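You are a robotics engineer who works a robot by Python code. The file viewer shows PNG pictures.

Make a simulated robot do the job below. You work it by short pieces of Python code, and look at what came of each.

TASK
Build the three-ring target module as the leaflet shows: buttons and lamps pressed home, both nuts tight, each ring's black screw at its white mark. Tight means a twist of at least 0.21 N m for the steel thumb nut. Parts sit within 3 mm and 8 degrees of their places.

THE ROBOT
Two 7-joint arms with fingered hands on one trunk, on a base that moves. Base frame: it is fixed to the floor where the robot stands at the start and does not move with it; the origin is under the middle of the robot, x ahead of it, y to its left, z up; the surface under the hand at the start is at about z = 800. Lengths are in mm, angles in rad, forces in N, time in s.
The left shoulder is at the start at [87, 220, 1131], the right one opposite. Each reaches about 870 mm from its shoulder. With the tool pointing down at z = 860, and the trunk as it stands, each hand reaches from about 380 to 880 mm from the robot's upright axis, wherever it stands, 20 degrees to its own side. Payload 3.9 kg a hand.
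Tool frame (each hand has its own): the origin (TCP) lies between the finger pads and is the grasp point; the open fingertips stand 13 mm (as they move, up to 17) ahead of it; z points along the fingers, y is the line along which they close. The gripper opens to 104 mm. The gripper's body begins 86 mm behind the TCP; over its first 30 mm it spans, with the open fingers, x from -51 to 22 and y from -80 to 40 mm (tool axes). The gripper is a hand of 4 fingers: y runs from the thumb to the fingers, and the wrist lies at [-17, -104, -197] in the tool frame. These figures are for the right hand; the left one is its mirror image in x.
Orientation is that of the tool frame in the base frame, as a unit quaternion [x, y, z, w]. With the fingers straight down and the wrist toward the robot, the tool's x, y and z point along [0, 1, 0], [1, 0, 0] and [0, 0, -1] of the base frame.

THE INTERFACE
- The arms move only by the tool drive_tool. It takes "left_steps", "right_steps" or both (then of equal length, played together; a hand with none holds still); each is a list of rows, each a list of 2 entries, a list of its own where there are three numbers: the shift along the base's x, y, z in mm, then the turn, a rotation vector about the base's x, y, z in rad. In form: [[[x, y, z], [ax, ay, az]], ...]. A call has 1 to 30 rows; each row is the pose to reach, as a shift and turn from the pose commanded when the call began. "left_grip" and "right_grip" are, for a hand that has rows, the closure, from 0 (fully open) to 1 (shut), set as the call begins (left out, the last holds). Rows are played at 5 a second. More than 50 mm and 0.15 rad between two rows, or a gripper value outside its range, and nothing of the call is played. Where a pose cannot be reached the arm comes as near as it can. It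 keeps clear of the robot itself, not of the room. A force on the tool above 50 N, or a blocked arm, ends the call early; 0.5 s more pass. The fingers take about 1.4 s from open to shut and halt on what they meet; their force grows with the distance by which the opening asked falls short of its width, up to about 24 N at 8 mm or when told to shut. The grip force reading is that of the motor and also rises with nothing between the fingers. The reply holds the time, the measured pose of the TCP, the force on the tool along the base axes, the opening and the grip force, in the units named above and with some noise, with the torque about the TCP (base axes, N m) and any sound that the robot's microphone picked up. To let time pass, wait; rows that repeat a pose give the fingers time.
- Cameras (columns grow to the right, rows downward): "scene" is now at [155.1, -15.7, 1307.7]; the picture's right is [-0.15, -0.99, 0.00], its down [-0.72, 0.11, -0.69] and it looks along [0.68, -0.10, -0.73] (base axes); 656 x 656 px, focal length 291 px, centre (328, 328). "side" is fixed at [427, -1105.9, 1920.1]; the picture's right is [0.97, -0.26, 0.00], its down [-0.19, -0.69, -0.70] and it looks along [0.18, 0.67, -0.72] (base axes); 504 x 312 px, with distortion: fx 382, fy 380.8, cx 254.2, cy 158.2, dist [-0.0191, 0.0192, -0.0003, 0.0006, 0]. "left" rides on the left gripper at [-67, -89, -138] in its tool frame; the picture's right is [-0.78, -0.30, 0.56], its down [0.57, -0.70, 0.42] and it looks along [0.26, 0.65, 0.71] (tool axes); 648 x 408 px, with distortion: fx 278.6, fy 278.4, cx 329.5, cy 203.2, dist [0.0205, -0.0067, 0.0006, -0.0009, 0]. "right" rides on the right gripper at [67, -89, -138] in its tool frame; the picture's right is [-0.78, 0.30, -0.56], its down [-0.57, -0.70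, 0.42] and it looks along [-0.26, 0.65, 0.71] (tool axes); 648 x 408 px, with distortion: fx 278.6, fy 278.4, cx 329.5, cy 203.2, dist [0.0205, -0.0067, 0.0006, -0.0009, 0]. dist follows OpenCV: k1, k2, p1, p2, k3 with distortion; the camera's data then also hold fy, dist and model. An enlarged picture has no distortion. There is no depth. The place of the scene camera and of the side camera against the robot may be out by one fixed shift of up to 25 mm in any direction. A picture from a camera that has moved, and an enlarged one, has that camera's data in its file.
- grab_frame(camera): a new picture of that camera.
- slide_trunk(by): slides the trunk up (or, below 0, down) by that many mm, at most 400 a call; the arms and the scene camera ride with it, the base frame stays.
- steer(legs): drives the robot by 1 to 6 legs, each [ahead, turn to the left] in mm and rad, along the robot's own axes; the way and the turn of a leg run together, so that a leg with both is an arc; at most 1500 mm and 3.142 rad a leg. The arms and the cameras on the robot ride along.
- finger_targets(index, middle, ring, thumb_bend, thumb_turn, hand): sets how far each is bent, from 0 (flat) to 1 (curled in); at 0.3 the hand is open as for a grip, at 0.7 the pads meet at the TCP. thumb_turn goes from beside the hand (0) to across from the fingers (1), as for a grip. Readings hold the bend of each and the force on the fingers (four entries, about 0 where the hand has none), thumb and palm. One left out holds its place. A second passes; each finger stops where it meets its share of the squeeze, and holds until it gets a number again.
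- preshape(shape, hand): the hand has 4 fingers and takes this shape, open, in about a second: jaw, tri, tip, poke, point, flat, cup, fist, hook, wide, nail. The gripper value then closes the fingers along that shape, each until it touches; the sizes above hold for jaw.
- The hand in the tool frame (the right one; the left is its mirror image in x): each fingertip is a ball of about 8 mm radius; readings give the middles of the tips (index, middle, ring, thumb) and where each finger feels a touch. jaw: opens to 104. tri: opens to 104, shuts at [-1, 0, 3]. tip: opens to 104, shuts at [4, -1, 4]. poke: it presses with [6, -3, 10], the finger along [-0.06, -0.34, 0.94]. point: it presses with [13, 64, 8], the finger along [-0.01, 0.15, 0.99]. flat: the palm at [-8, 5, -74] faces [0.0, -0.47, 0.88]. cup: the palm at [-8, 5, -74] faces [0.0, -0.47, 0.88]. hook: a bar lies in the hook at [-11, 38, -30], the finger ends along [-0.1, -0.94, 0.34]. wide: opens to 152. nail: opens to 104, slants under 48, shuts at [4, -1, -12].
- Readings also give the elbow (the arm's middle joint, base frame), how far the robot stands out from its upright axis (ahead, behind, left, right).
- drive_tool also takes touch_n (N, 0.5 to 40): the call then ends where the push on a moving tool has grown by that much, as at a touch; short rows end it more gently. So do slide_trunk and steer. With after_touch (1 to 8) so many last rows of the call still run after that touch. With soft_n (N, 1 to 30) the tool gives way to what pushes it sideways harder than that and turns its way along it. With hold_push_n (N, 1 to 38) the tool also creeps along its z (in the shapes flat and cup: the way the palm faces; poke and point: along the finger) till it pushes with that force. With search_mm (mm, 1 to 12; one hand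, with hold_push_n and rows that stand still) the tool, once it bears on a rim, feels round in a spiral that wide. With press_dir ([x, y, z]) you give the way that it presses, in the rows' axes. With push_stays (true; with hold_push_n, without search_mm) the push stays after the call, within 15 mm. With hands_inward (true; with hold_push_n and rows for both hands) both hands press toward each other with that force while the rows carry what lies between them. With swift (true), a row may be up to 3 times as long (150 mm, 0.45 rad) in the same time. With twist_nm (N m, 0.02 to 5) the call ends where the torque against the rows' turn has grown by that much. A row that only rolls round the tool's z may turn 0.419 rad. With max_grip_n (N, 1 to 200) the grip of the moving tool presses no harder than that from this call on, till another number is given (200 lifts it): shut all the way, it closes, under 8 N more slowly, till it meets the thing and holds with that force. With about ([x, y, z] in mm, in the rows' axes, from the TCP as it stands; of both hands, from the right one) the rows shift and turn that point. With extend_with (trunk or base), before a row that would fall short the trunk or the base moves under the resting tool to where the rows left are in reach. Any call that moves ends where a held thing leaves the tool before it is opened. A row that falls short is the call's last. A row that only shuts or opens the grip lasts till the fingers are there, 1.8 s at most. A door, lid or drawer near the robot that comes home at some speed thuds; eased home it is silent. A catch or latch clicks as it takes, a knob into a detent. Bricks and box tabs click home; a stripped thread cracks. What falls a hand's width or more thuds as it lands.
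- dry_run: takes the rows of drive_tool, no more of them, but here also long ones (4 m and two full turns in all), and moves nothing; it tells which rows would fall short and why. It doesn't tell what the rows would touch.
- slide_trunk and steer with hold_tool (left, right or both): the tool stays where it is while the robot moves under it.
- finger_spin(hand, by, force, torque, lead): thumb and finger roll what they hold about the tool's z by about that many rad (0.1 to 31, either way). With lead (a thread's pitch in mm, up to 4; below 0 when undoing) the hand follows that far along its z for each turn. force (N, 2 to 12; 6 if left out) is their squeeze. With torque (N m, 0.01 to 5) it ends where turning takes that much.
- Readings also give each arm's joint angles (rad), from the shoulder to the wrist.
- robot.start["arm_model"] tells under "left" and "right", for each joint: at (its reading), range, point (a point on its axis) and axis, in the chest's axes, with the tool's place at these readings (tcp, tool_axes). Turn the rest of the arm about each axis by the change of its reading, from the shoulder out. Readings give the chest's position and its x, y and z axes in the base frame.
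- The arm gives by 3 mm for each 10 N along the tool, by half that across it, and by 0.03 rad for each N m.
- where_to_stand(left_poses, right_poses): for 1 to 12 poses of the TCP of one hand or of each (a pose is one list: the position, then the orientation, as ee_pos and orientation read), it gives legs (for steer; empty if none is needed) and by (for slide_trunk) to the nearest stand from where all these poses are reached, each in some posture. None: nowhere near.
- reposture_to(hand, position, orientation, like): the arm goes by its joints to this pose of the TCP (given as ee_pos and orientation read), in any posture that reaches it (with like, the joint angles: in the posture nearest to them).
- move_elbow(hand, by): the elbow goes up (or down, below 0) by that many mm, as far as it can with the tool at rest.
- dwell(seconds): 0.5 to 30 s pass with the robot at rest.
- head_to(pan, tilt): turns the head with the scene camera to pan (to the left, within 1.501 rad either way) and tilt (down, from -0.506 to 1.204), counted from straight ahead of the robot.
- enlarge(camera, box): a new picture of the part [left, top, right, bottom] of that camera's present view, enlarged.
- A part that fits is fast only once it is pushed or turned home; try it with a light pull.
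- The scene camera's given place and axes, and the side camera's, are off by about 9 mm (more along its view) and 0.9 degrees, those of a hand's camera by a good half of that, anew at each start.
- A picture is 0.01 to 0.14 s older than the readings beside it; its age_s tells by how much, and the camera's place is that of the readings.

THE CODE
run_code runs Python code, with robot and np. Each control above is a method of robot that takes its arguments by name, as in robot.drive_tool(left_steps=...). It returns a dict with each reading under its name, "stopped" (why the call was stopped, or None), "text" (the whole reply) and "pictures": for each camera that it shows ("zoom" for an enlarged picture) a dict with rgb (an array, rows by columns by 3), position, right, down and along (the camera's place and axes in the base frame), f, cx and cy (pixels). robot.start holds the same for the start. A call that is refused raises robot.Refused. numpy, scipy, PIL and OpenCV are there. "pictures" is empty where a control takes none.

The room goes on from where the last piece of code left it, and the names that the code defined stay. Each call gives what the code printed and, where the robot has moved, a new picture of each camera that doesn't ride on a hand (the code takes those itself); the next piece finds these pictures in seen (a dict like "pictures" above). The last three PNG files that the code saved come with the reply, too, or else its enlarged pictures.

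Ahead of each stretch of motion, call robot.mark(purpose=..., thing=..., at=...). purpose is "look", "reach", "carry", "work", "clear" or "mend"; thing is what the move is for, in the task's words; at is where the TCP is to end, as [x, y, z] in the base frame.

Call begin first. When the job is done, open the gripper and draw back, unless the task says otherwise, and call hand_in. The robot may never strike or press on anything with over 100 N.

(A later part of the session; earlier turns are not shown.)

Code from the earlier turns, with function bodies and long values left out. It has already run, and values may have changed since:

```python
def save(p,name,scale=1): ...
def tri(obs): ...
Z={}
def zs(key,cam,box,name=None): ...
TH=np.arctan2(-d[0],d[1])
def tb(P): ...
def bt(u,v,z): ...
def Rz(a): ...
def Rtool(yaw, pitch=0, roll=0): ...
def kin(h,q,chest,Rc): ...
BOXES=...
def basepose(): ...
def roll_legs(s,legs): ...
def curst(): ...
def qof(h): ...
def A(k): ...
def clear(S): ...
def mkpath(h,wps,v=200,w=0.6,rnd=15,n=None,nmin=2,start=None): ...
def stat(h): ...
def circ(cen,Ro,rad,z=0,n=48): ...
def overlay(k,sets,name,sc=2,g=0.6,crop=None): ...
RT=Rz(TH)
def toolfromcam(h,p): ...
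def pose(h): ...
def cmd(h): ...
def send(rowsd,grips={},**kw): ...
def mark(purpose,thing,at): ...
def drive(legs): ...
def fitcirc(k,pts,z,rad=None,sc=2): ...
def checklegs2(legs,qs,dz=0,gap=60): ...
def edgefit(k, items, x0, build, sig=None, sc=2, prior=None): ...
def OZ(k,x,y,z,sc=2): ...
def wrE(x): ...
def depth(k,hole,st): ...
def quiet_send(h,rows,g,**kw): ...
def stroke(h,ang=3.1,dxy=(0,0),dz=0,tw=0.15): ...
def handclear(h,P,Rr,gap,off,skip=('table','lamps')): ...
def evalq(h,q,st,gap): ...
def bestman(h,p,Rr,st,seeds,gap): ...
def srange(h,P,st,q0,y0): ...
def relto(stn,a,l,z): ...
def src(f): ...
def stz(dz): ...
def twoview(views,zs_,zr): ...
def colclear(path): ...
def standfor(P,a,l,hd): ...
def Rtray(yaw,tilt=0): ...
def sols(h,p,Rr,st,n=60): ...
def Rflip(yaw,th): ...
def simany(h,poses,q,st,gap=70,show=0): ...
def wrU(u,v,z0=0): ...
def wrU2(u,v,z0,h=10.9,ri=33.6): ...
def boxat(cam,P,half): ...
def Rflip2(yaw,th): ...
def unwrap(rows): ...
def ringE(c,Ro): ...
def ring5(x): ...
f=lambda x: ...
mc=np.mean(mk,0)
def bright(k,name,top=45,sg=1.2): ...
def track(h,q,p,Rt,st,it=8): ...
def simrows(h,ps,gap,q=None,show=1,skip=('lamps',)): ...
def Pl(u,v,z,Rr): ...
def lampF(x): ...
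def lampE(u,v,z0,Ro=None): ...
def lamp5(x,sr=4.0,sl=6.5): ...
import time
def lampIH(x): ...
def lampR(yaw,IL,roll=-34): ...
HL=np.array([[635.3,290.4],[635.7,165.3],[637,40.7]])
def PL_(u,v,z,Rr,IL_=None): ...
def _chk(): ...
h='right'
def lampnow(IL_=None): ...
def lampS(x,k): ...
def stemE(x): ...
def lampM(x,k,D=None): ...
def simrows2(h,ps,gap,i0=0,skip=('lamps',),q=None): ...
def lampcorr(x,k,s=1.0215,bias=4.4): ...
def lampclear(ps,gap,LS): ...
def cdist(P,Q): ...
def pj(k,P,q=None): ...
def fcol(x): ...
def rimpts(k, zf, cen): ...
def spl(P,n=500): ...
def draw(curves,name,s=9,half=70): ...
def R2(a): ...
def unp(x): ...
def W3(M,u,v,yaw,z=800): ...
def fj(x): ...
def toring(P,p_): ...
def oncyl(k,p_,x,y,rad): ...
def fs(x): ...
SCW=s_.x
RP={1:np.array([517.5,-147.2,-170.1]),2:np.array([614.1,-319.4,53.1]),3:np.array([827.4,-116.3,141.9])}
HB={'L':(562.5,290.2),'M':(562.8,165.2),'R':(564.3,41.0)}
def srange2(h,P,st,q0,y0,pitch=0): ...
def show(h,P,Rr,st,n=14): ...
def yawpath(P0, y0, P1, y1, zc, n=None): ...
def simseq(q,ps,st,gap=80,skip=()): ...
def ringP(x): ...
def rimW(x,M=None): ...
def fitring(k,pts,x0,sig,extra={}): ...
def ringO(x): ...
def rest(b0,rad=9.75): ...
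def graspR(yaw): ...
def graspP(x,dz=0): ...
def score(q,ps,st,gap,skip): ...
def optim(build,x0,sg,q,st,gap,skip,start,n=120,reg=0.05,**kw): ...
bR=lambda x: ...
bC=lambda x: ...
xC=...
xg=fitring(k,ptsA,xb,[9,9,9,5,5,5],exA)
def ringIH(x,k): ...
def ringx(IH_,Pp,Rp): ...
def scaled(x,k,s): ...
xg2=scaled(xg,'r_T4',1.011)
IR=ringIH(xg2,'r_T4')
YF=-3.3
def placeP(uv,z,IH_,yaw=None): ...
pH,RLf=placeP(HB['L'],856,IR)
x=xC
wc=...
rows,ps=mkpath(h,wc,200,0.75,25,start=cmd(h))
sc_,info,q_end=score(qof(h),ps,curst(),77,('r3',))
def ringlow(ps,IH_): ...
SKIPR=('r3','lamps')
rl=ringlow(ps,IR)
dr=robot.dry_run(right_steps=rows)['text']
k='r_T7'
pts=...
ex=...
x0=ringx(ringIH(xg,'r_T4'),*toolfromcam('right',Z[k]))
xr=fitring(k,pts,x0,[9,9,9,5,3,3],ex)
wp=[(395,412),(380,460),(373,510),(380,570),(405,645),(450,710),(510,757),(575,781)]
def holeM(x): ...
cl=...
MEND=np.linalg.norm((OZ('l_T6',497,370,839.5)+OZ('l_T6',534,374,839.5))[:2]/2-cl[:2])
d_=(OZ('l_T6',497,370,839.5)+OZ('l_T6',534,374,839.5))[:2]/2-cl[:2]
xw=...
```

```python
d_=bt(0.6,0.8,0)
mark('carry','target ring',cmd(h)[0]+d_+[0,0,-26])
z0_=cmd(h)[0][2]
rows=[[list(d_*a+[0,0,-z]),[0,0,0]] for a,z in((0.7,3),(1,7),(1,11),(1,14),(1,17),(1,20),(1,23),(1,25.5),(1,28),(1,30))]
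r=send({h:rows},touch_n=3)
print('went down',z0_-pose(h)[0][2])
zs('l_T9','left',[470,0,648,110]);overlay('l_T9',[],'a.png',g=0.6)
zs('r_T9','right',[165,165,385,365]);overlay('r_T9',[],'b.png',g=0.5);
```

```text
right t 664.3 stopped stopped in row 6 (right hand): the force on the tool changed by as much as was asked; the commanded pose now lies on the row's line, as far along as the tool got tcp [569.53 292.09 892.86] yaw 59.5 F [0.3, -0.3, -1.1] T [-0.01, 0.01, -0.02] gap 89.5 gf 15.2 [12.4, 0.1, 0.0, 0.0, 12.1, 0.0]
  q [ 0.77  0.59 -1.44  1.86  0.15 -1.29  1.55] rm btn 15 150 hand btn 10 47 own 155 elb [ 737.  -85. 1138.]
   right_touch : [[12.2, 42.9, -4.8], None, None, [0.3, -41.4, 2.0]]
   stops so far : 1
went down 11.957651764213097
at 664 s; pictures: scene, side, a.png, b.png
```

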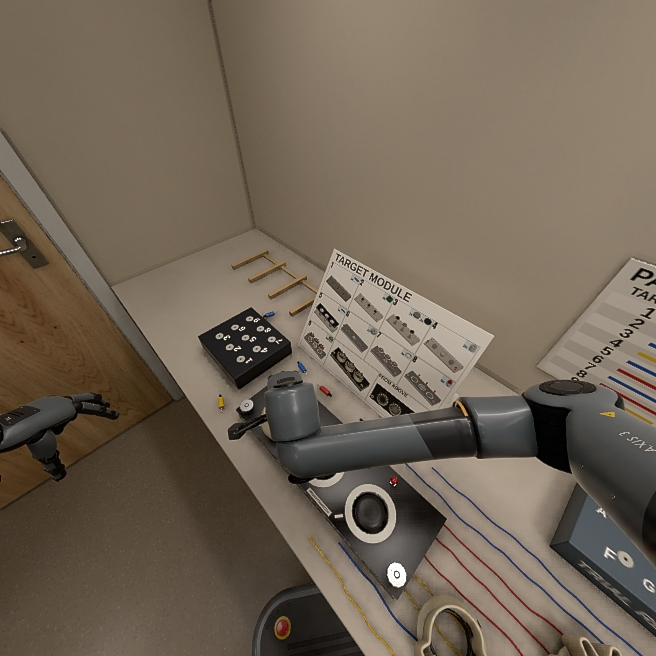

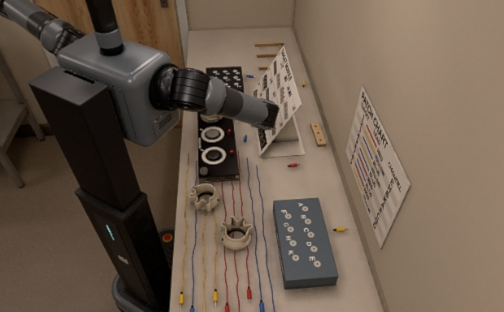

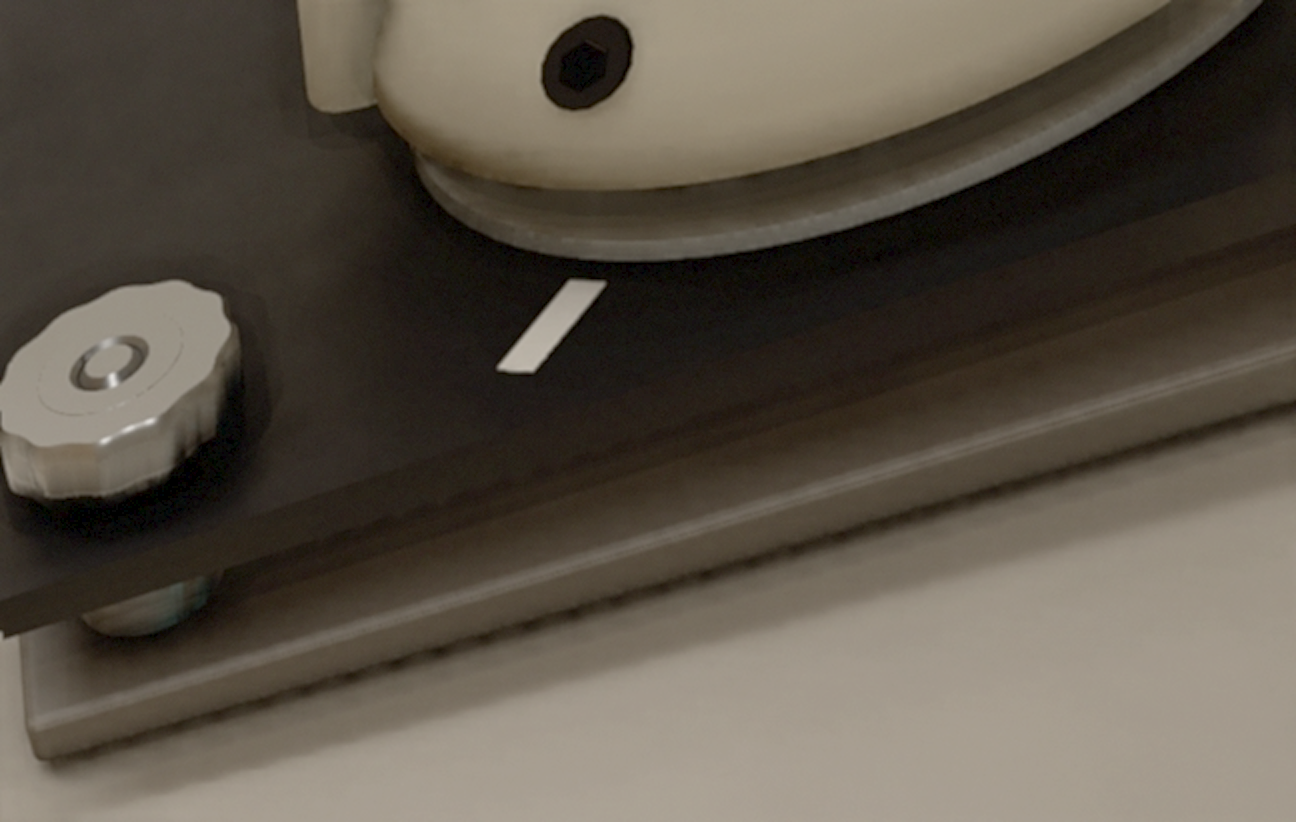

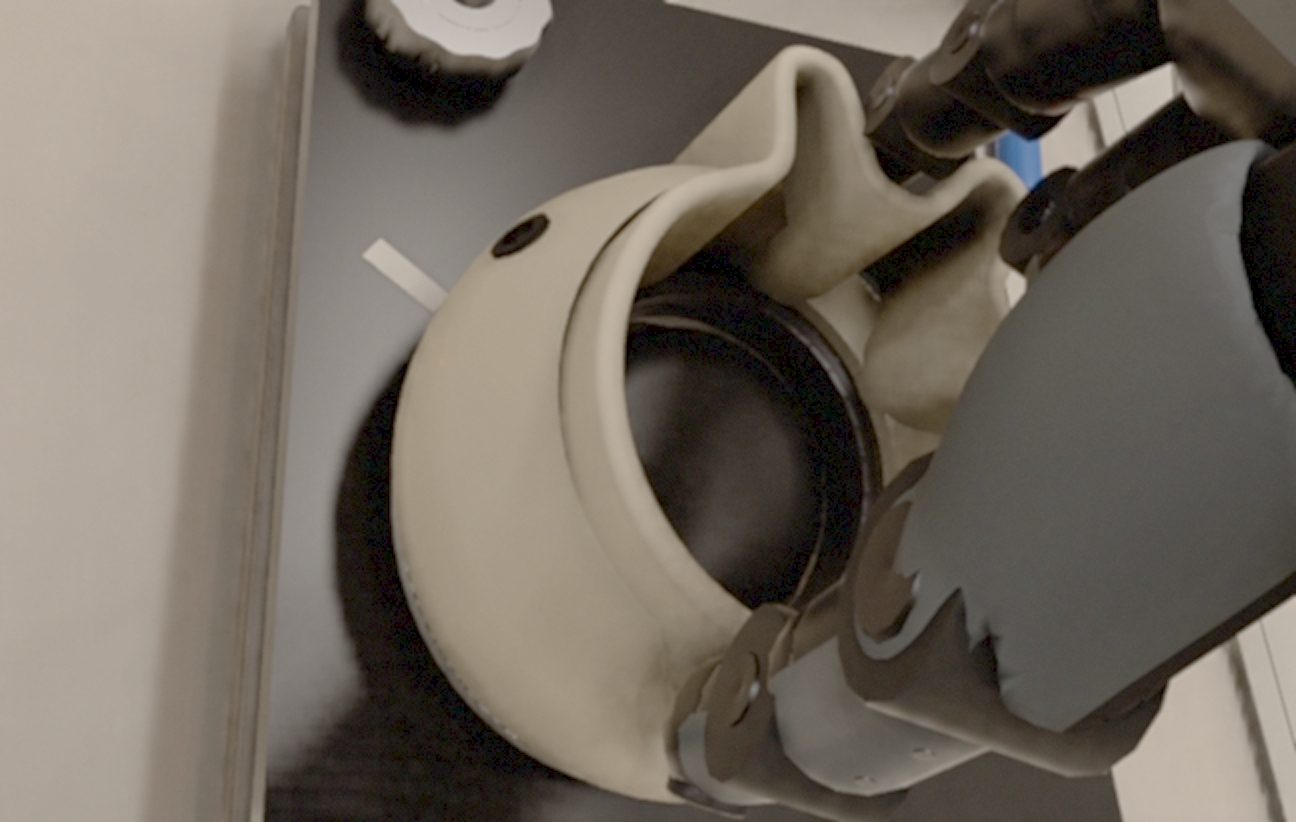

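```python
k='r_T9'
x0=ringx(ringIH(xr,'r_T7'),*toolfromcam('right',Z[k]));xs=scaled(x0,k,1.011);print('ring',x0,xs)
itm=[('ml',[(362,256),(432,311)]),('mr',[(381,238),(447,294)]),('me',[(362,256),(381,238)])]
xm_=edgefit(k,itm,HB['L'],lambda x:holeM([x[0],x[1],839.5]));print('hole by mark',xm_,'corrected',xm_-[0.2,0.5])
print('button',edgefit(k,[('btn',[(630,324),(690,329),(740,350),(780,390)])],HB['L'],lambda x:holeM([x[0],x[1],839.5])))
# screw from both cameras, each shifted so that it agrees on the hole's centre
cl=tb(fitcirc('l_T9',[(422,160),(470,210),(560,237),(680,240),(820,218),(980,165),(1130,85),(1230,15)],842.5,47))
def shifted(k,d): q=dict(A(k));q['position']=np.array(q['position'])-bt(d[0],d[1],0);return q
hc=xm_-[0.2,0.5]
S_,e_=tri([(shifted('l_T9',cl[:2]),587/2-.25,62/2-.25),(shifted(k,hc),520/2-.25,236/2-.25)]);S_=tb(S_);print('screw from hole',S_,e_)
print('ring centre from hole',S_-np.r_[R2(xs[3])@SCW[:2],SCW[2]],'| by right camera alone',xs[:2]-hc,xs[2])
zs('r_T10','right',[265,215,345,325]);bright('r_T10','b.png',top=14)
```

```text
ring [561.1  290.05 847.29  -3.66  -0.83   0.59] [562.13 290.52 845.26  -3.66  -0.83   0.59]
rms px 1.11
hole by mark [562.09 290.88] corrected [561.89 290.38]
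rms px 1.60
button [560.97 292.17]
circle [562.79 289.1  842.5 ] free r 46.8 rms 0.16
screw from hole [-36.87  32.07 870.82] [np.float64(0.39629442210238347), np.float64(0.3962944221023785)]
ring centre from hole [  1.01   1.57 842.48] | by right camera alone [0.24 0.14] 845.2606392697481
at 664 s; pictures: b.png
```

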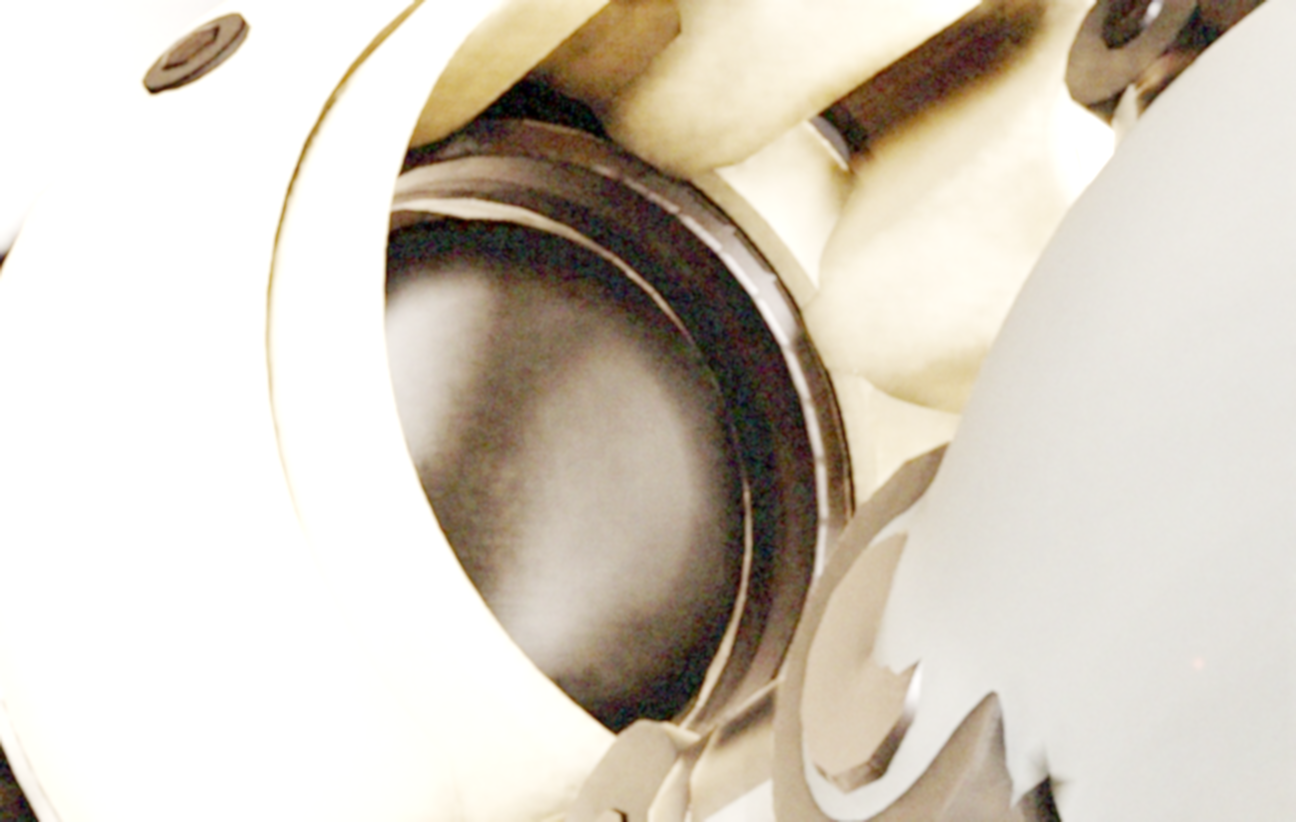

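```python
d_=bt(-1.3,-1.2,0)
z0_=pose(h)[0][2]
mark('carry','target ring',cmd(h)[0]+d_+[0,0,-11])
rows=[[list(d_+[0,0,-z]),[0,0,0]] for z in (0,1,2.5,4.5,6.5,8.5,10.5,12.5,14.5,16)]
r=send({h:rows},touch_n=4)
print('went down',z0_-pose(h)[0][2])
zs('l_T11','left',[470,0,648,110]);overlay('l_T11',[],'a.png',g=0.6)
zs('r_T11','right',[165,165,385,365]);overlay('r_T11',[],'b.png',g=0.5);
```

```text
right t 666.8 stopped stopped in row 10 (right hand): the force on the tool changed by as much as was asked; the commanded pose now lies on the row's line, as far along as the tool got tcp [566.93 290.47 883.15] yaw 59.4 F [0.9, 0.0, 1.7] T [0.07, -0.02, 0.0] gap 85.7 gf 15.1 [9.8, 0.0, 0.1, 0.1, 9.6, 0.0]
  q [ 0.75  0.58 -1.44  1.84  0.13 -1.28  1.56] rm btn 15 141 hand btn 10 39 own 152 elb [ 733.  -87. 1133.]
   right_touch : [[10.6, 43.0, 4.5], None, None, [-2.1, -40.1, 4.7]]
   stops so far : 1
went down 9.713610429367009
at 667 s; pictures: scene, side, a.png, b.png
```

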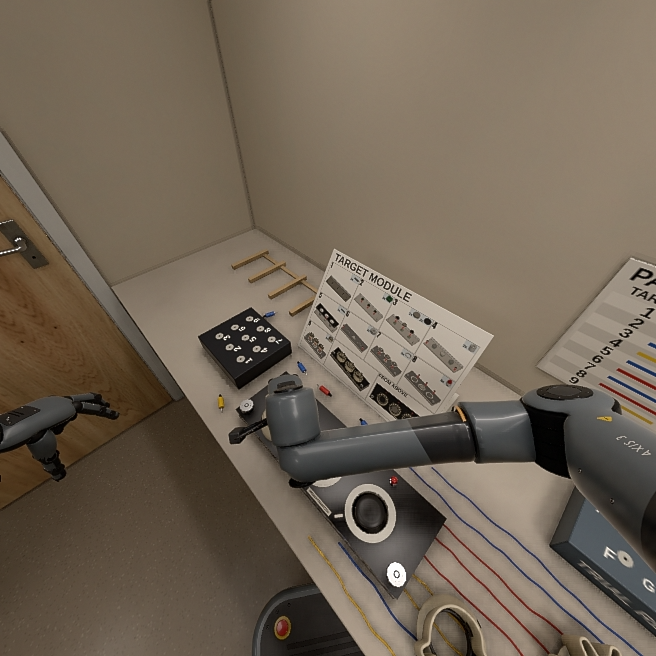

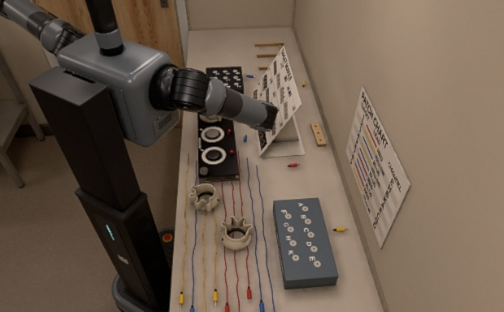

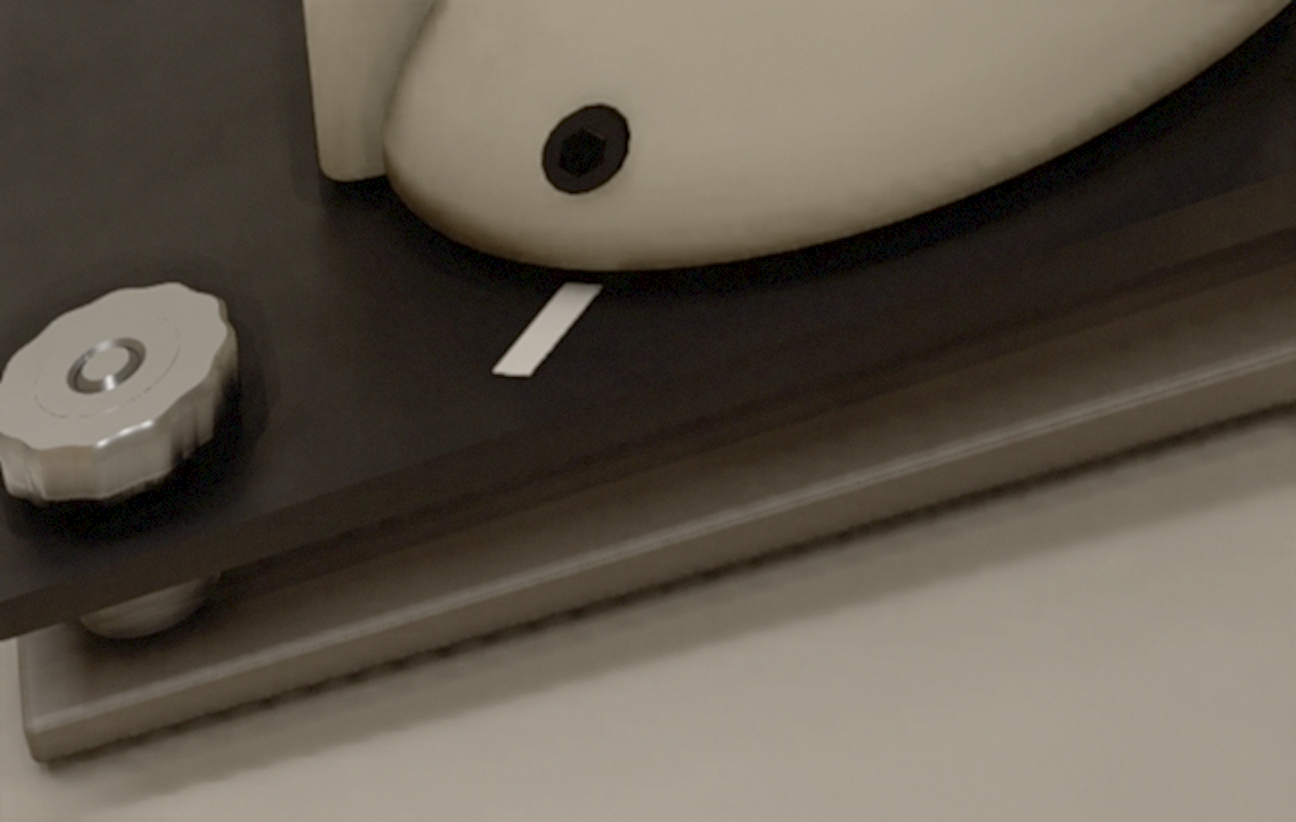

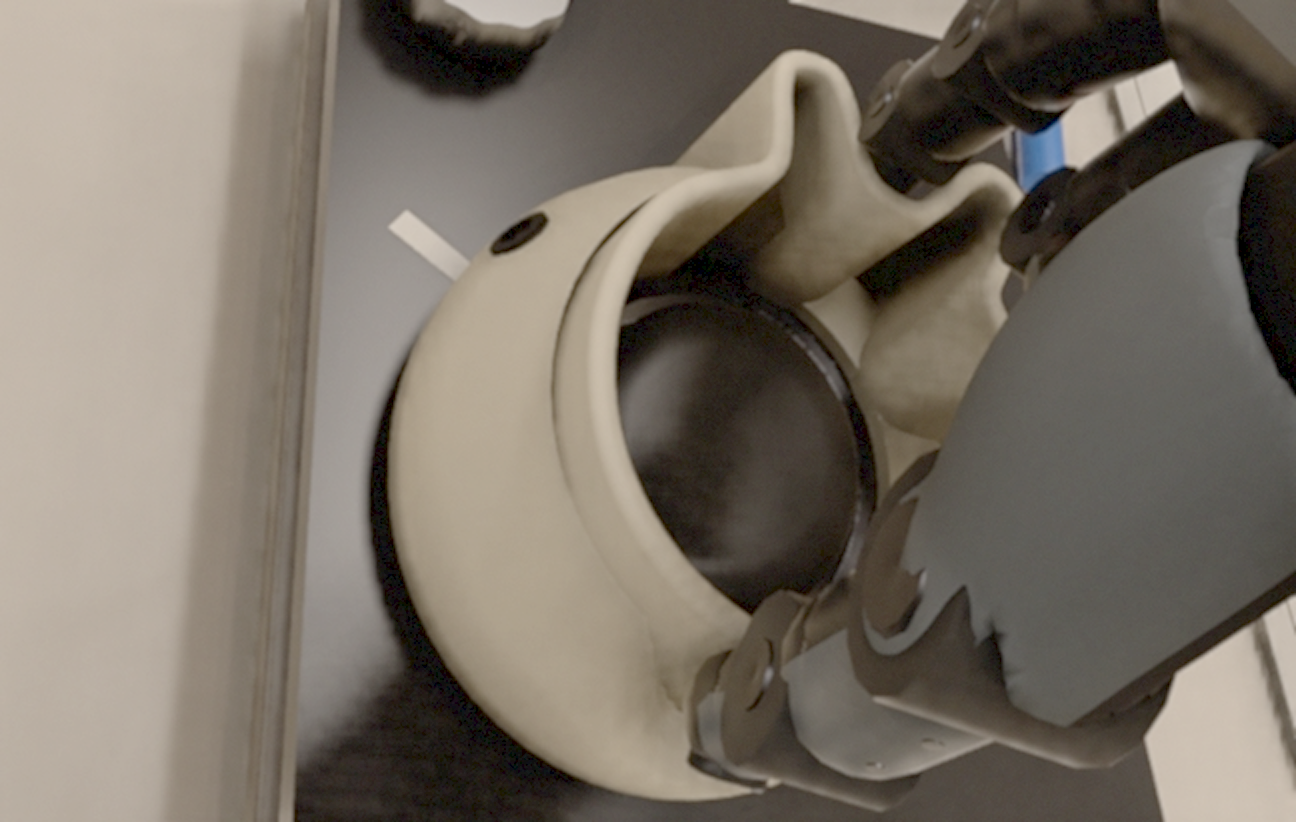

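```python
k='r_T11'
hr=edgefit(k,[('ml',[(388,227),(455,281)]),('mr',[(407,209),(470,262)]),('me',[(388,227),(407,209)])],HB['L'],lambda x:holeM([x[0],x[1],839.5]))-[0.2,0.5]
dl_=(OZ('l_T11',493,373,839.5)+OZ('l_T11',530,377,839.5)-OZ('l_T9',497,370,839.5)-OZ('l_T9',534,374,839.5))[:2]/2
S_,e_=tri([(shifted('l_T11',cl[:2]+dl_),586/2-.25,149/2-.25),(shifted(k,hr),518/2-.25,234/2-.25)]);S_=tb(S_);print('screw from hole',S_,e_,'bearing',np.degrees(np.arctan2(S_[1],S_[0])),'r',np.hypot(*S_[:2]),'ring bottom',S_[2]-SCW[2])
pts=[(730,612),(675,562),(630,490),(606,410),(606,330),(625,262),(662,208),(712,182),(757,177),(782,157),(787,110),(785,74),(806,58),(836,78),(852,122),(872,168),(912,204),(948,196),(986,168)]
xs_=fitring(k,pts,ringx(ringIH(xr,'r_T7'),*toolfromcam('right',Z[k])),[9,9,9,5,3,3],dict(screw=(518,234)));print(hr,scaled(xs_,k,1.022))
overlay(k,[ringO(xs_)],'a.png',g=0.5);
```

```text
rms px 1.27
screw from hole [-38.29  31.73 859.76] [np.float64(0.23447344582037072), np.float64(0.234473445820403)] bearing 140.35685295555504 r 49.72940443564364 ring bottom 831.4099149362925
rms px 2.3 [559.11 288.6  836.29  -4.67  -1.05  -0.17]
[561.1 290.4] [561.2  289.54 832.22  -4.67  -1.05  -0.17]
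at 667 s; pictures: a.png
```

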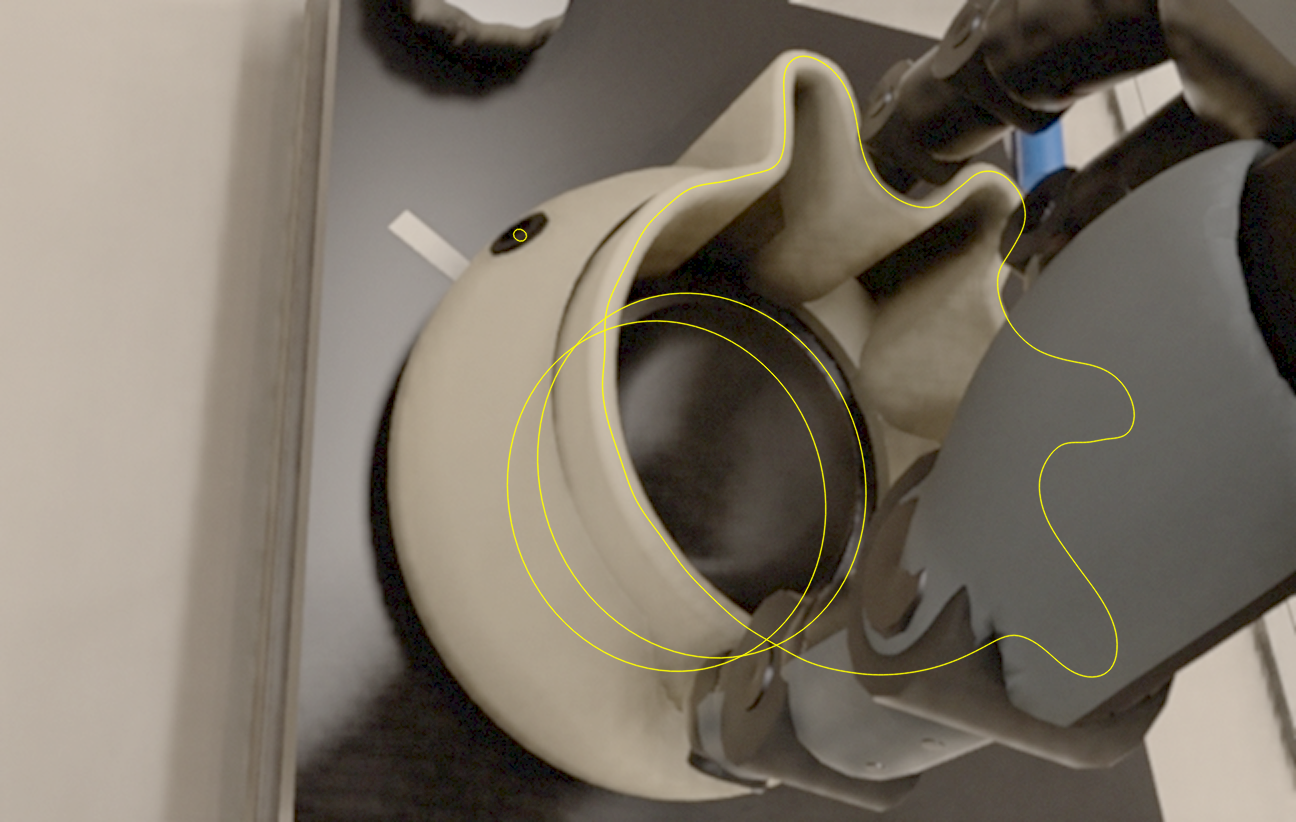

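```python
BOXES['tL']=((508,238,700),(622,349,887))
b0=basepose();pc,Rnow=cmd(h);pUp=pc+[0,0,55];qUp,_=track(h,qof(h),pUp,Rnow,curst(),20)
cho=curst()[0]-bt(b0[0],b0[1],curst()[0][2])
def stof(d,a,dz=0):
    e_=roll_legs(b0,[(d,np.radians(a))])[-1];return (bt(e_[0],e_[1],curst()[0][2]+dz)+Rz(np.radians(a))@cho,Rz(TH+np.radians(e_[2]))),e_
def yp2(P0,y0,P1,y1,zc,n=14):
    out=[(np.r_[P0[:2],max(zc,P0[2])],Rtool(y0))]
    for t in np.linspace(0,1,n)[1:]: out.append((np.r_[(P0+(P1-P0)*t)[:2],zc],Rtool(y0+(y1-y0)*t)))
    return out+[(P1,Rtool(y1))]
t0=time.time();res=[]
for d in (-130,-190,-250):
  for a in (-15,-30,-45,-55):
    st,e_=stof(d,a);_,_,p_,R_=kin('right',qUp,*st)
    for order in ((1,2),(2,1)):
      for y1 in (-106,254):
        q=qUp;P=p_;y=60+a;W_=[]
        for i,j in zip(order,'MR'):
            yp={1:y1,2:117}[i];Pp=bt(*RP[i][:2],848)
            q,w=simseq(q,yp2(P,y,Pp,yp,935),st,skip=('r1','r2'));W_.append(w)
            if w['e']>2: break
            P=bt(*HB[j],882);y=60;q,w=simseq(q,yp2(Pp,yp,P,y,935),st,skip=('r1','r2','tL'));W_.append(w)
            if w['e']>2: break
        if len(W_)==4 and max(w['e'] for w in W_)<=2: res.append((min(w['m'] for w in W_),min(w['own'] for w in W_),max(w['dq'] for w in W_),d,a,order,y1,e_.round()))
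for r_ in sorted(res,key=lambda r:-(r[0]-0.3*r[2]))[:14]: print(r_)
print(time.time()-t0)
```

```text
(0.27, 99.0, 0.57, -130, -45, (2, 1), 254, array([ 188., -184.,    9.]))
(0.23, 113.0, 0.57, -250, -30, (2, 1), 254, array([ 104., -273.,   24.]))
(0.22, 96.0, 0.57, -190, -45, (2, 1), 254, array([ 138., -214.,    9.]))
(0.21, 123.0, 0.6, -190, -30, (2, 1), 254, array([ 150., -235.,   24.]))
(0.17, 84.0, 0.55, -130, -55, (2, 1), 254, array([ 184., -173.,   -1.]))
(0.16, 137.0, 0.65, -250, -15, (2, 1), 254, array([ 124., -298.,   39.]))
(0.11, 125.0, 0.55, -130, -30, (2, 1), 254, array([ 196., -198.,   24.]))
(0.05, 119.0, 0.67, -190, -15, (2, 1), 254, array([ 165., -255.,   39.]))
(0.03, 105.0, 0.74, -190, -45, (1, 2), 254, array([ 138., -214.,    9.]))
(0.01, 114.0, 0.7, -130, -45, (1, 2), 254, array([ 188., -184.,    9.]))
(0.0, 136.0, 0.7, -190, -30, (1, 2), 254, array([ 150., -235.,   24.]))
(0.01, 97.0, 0.77, -130, -55, (1, 2), 254, array([ 184., -173.,   -1.]))
(0.02, 144.0, 0.87, -190, -15, (1, 2), 254, array([ 165., -255.,   39.]))
(0.01, 112.0, 0.91, -250, -30, (1, 2), 254, array([ 104., -273.,   24.]))
15.392945051193237
at 667 s; pictures: none, as the robot has not moved
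```

```python
legs=[[-150,float(np.radians(-42))]]
print(colclear(roll_legs(b0,legs)),checklegs2(legs,{'left':qof('left'),'right':qUp},gap=99),roll_legs(b0,legs)[-1])
mark('clear','target ring',pc+[0,0,55])
rows=[[[0,0,z],[0,0,0]] for z in (0.5,1,1.5,4,12,26,42,55)]
r=send({h:rows},{h:0.0},max_grip_n=200)
zs('l_T12','left',[470,0,648,110]);overlay('l_T12',[],'a.png',g=0.6)
zs('r_T12','right',[140,190,340,400]);overlay('r_T12',[],'b.png',g=0.5);
```

```text
86.90999159858973 {'left': (81, 'tL', 29, (176, -197, 13)), 'right': (58, 'tL', 26, (295, -120, 53))} [ 172.96 -197.18   11.76]
right t 670.2 stopped None tcp [566.42 292.37 936.39] yaw 59.4 F [0.2, -0.8, 0.1] T [-0.01, 0.01, -0.01] gap 99.1 gf 0.1 [0.1, 0.0, 0.0, 0.1, 0.0, 0.0]
  q [ 0.81  0.61 -1.38  1.97  0.22 -1.39  1.52] rm tL 15 161 hand tL 10 59 own 158 elb [ 744.  -83. 1152.]
  off cmd [-0.51  1.9  -1.76] [-0.17  0.04  0.04]
   stops so far : 1
at 670 s; pictures: scene, side, a.png, b.png
```

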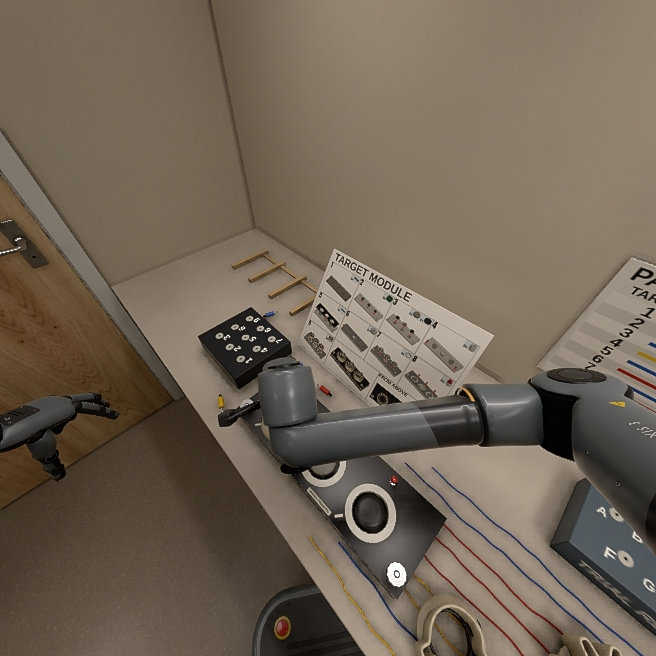

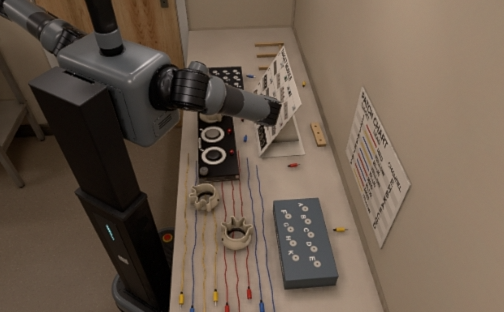

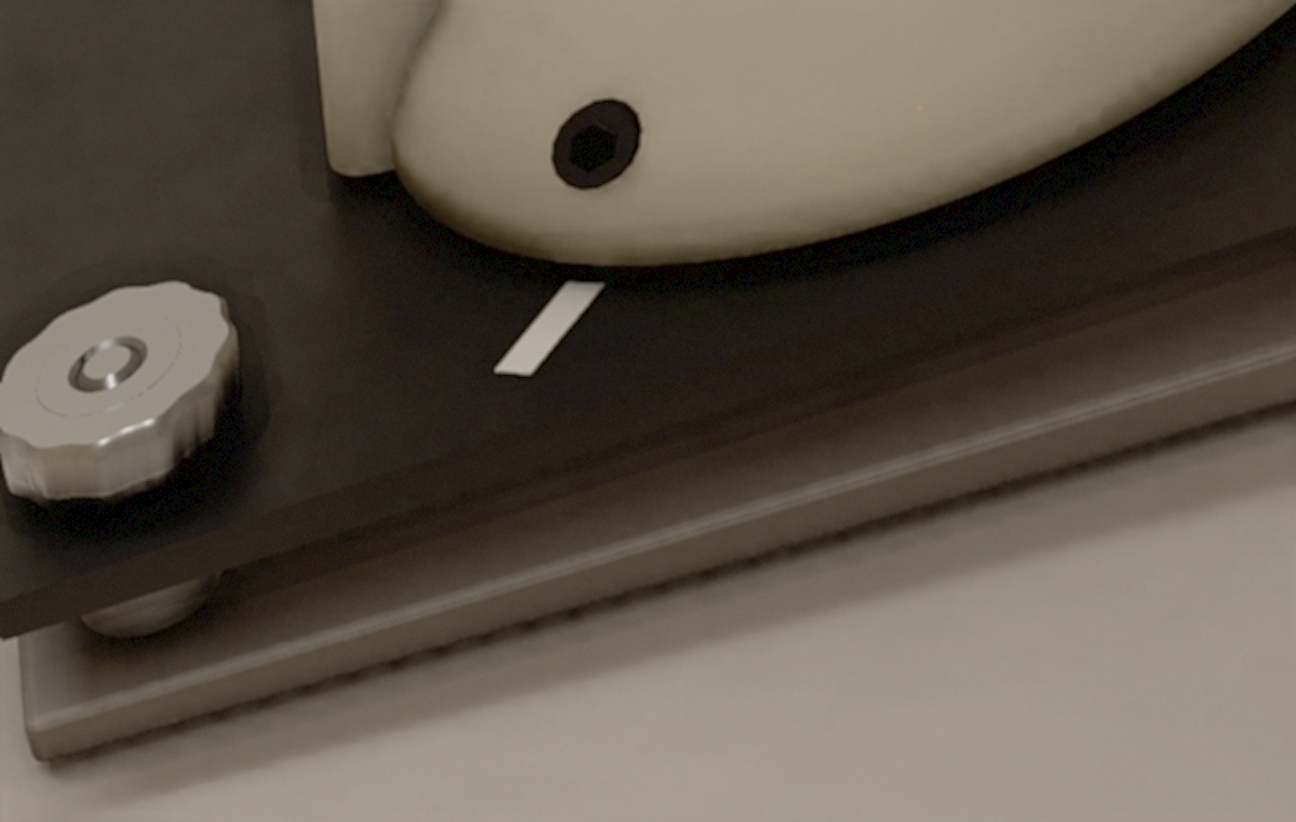

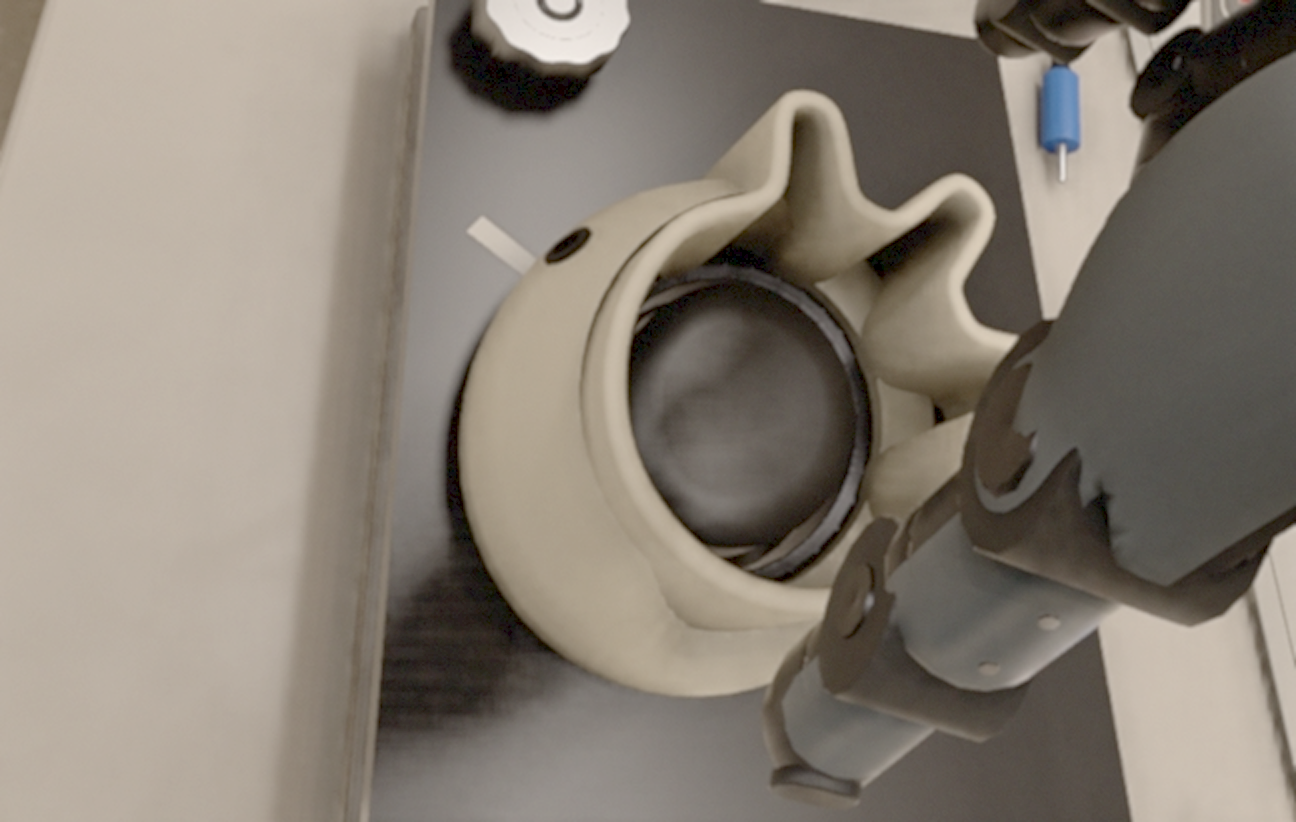

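```python
st,e_=stof(-150,-42);_,_,p_,_=kin('right',qof('right'),*st)
mark('reach','target ring',p_)
r=drive(legs);stat('right');stat('left')
zs('sc_U2','scene',boxat('scene',bt(614,-319,830),42));overlay('sc_U2',[ringO(np.r_[RP[2][:2],800,RP[2][2],0,0])],'a.png',g=0.8)
zs('sc_U1','scene',boxat('scene',bt(517,-147,830),44));overlay('sc_U1',[ringO(np.r_[RP[1][:2],800,RP[1][2],0,0])],'b.png',g=0.8)
save(robot.grab_frame(camera='left')['pictures']['left'],'c.png')
```

```text
None 672.7 [ 179.9  -201.24   12.51] [148.5, -223.2, 1310.4]
   stops so far : 1
right t 672.7 stopped None tcp [654.39 -68.52 936.35] yaw 17.8 F [0.0, 0.4, 0.4] T [-0.01, 0.0, 0.01] gap 99.1 gf 0.1 [0.0, 0.0, 0.1, 0.1, 0.0, 0.1]
  q [ 0.8   0.62 -1.38  1.97  0.22 -1.38  1.51] rm r1 12 185 hand r1 10 97 own 158 elb [ 539. -465. 1150.]
left t 672.7 stopped None tcp [539.21 256.63 959.02] yaw -9.8 F [0.2, 1.0, -0.2] T [-0.02, 0.0, 0.0] gap 92.8 gf 0.1 [0.0, 0.0, 0.0, 0.1, 0.0, 0.0]
  q [ 0.84  1.86 -1.64  1.95 -0.77  0.12  2.26] rm tL 15 185 hand tL 10 80 own 262 elb [ 179.  317. 1380.]
scene [401.4  445.26]
scene [319.37 489.03]
at 673 s; pictures: scene, side, a.png, b.png, c.png
```

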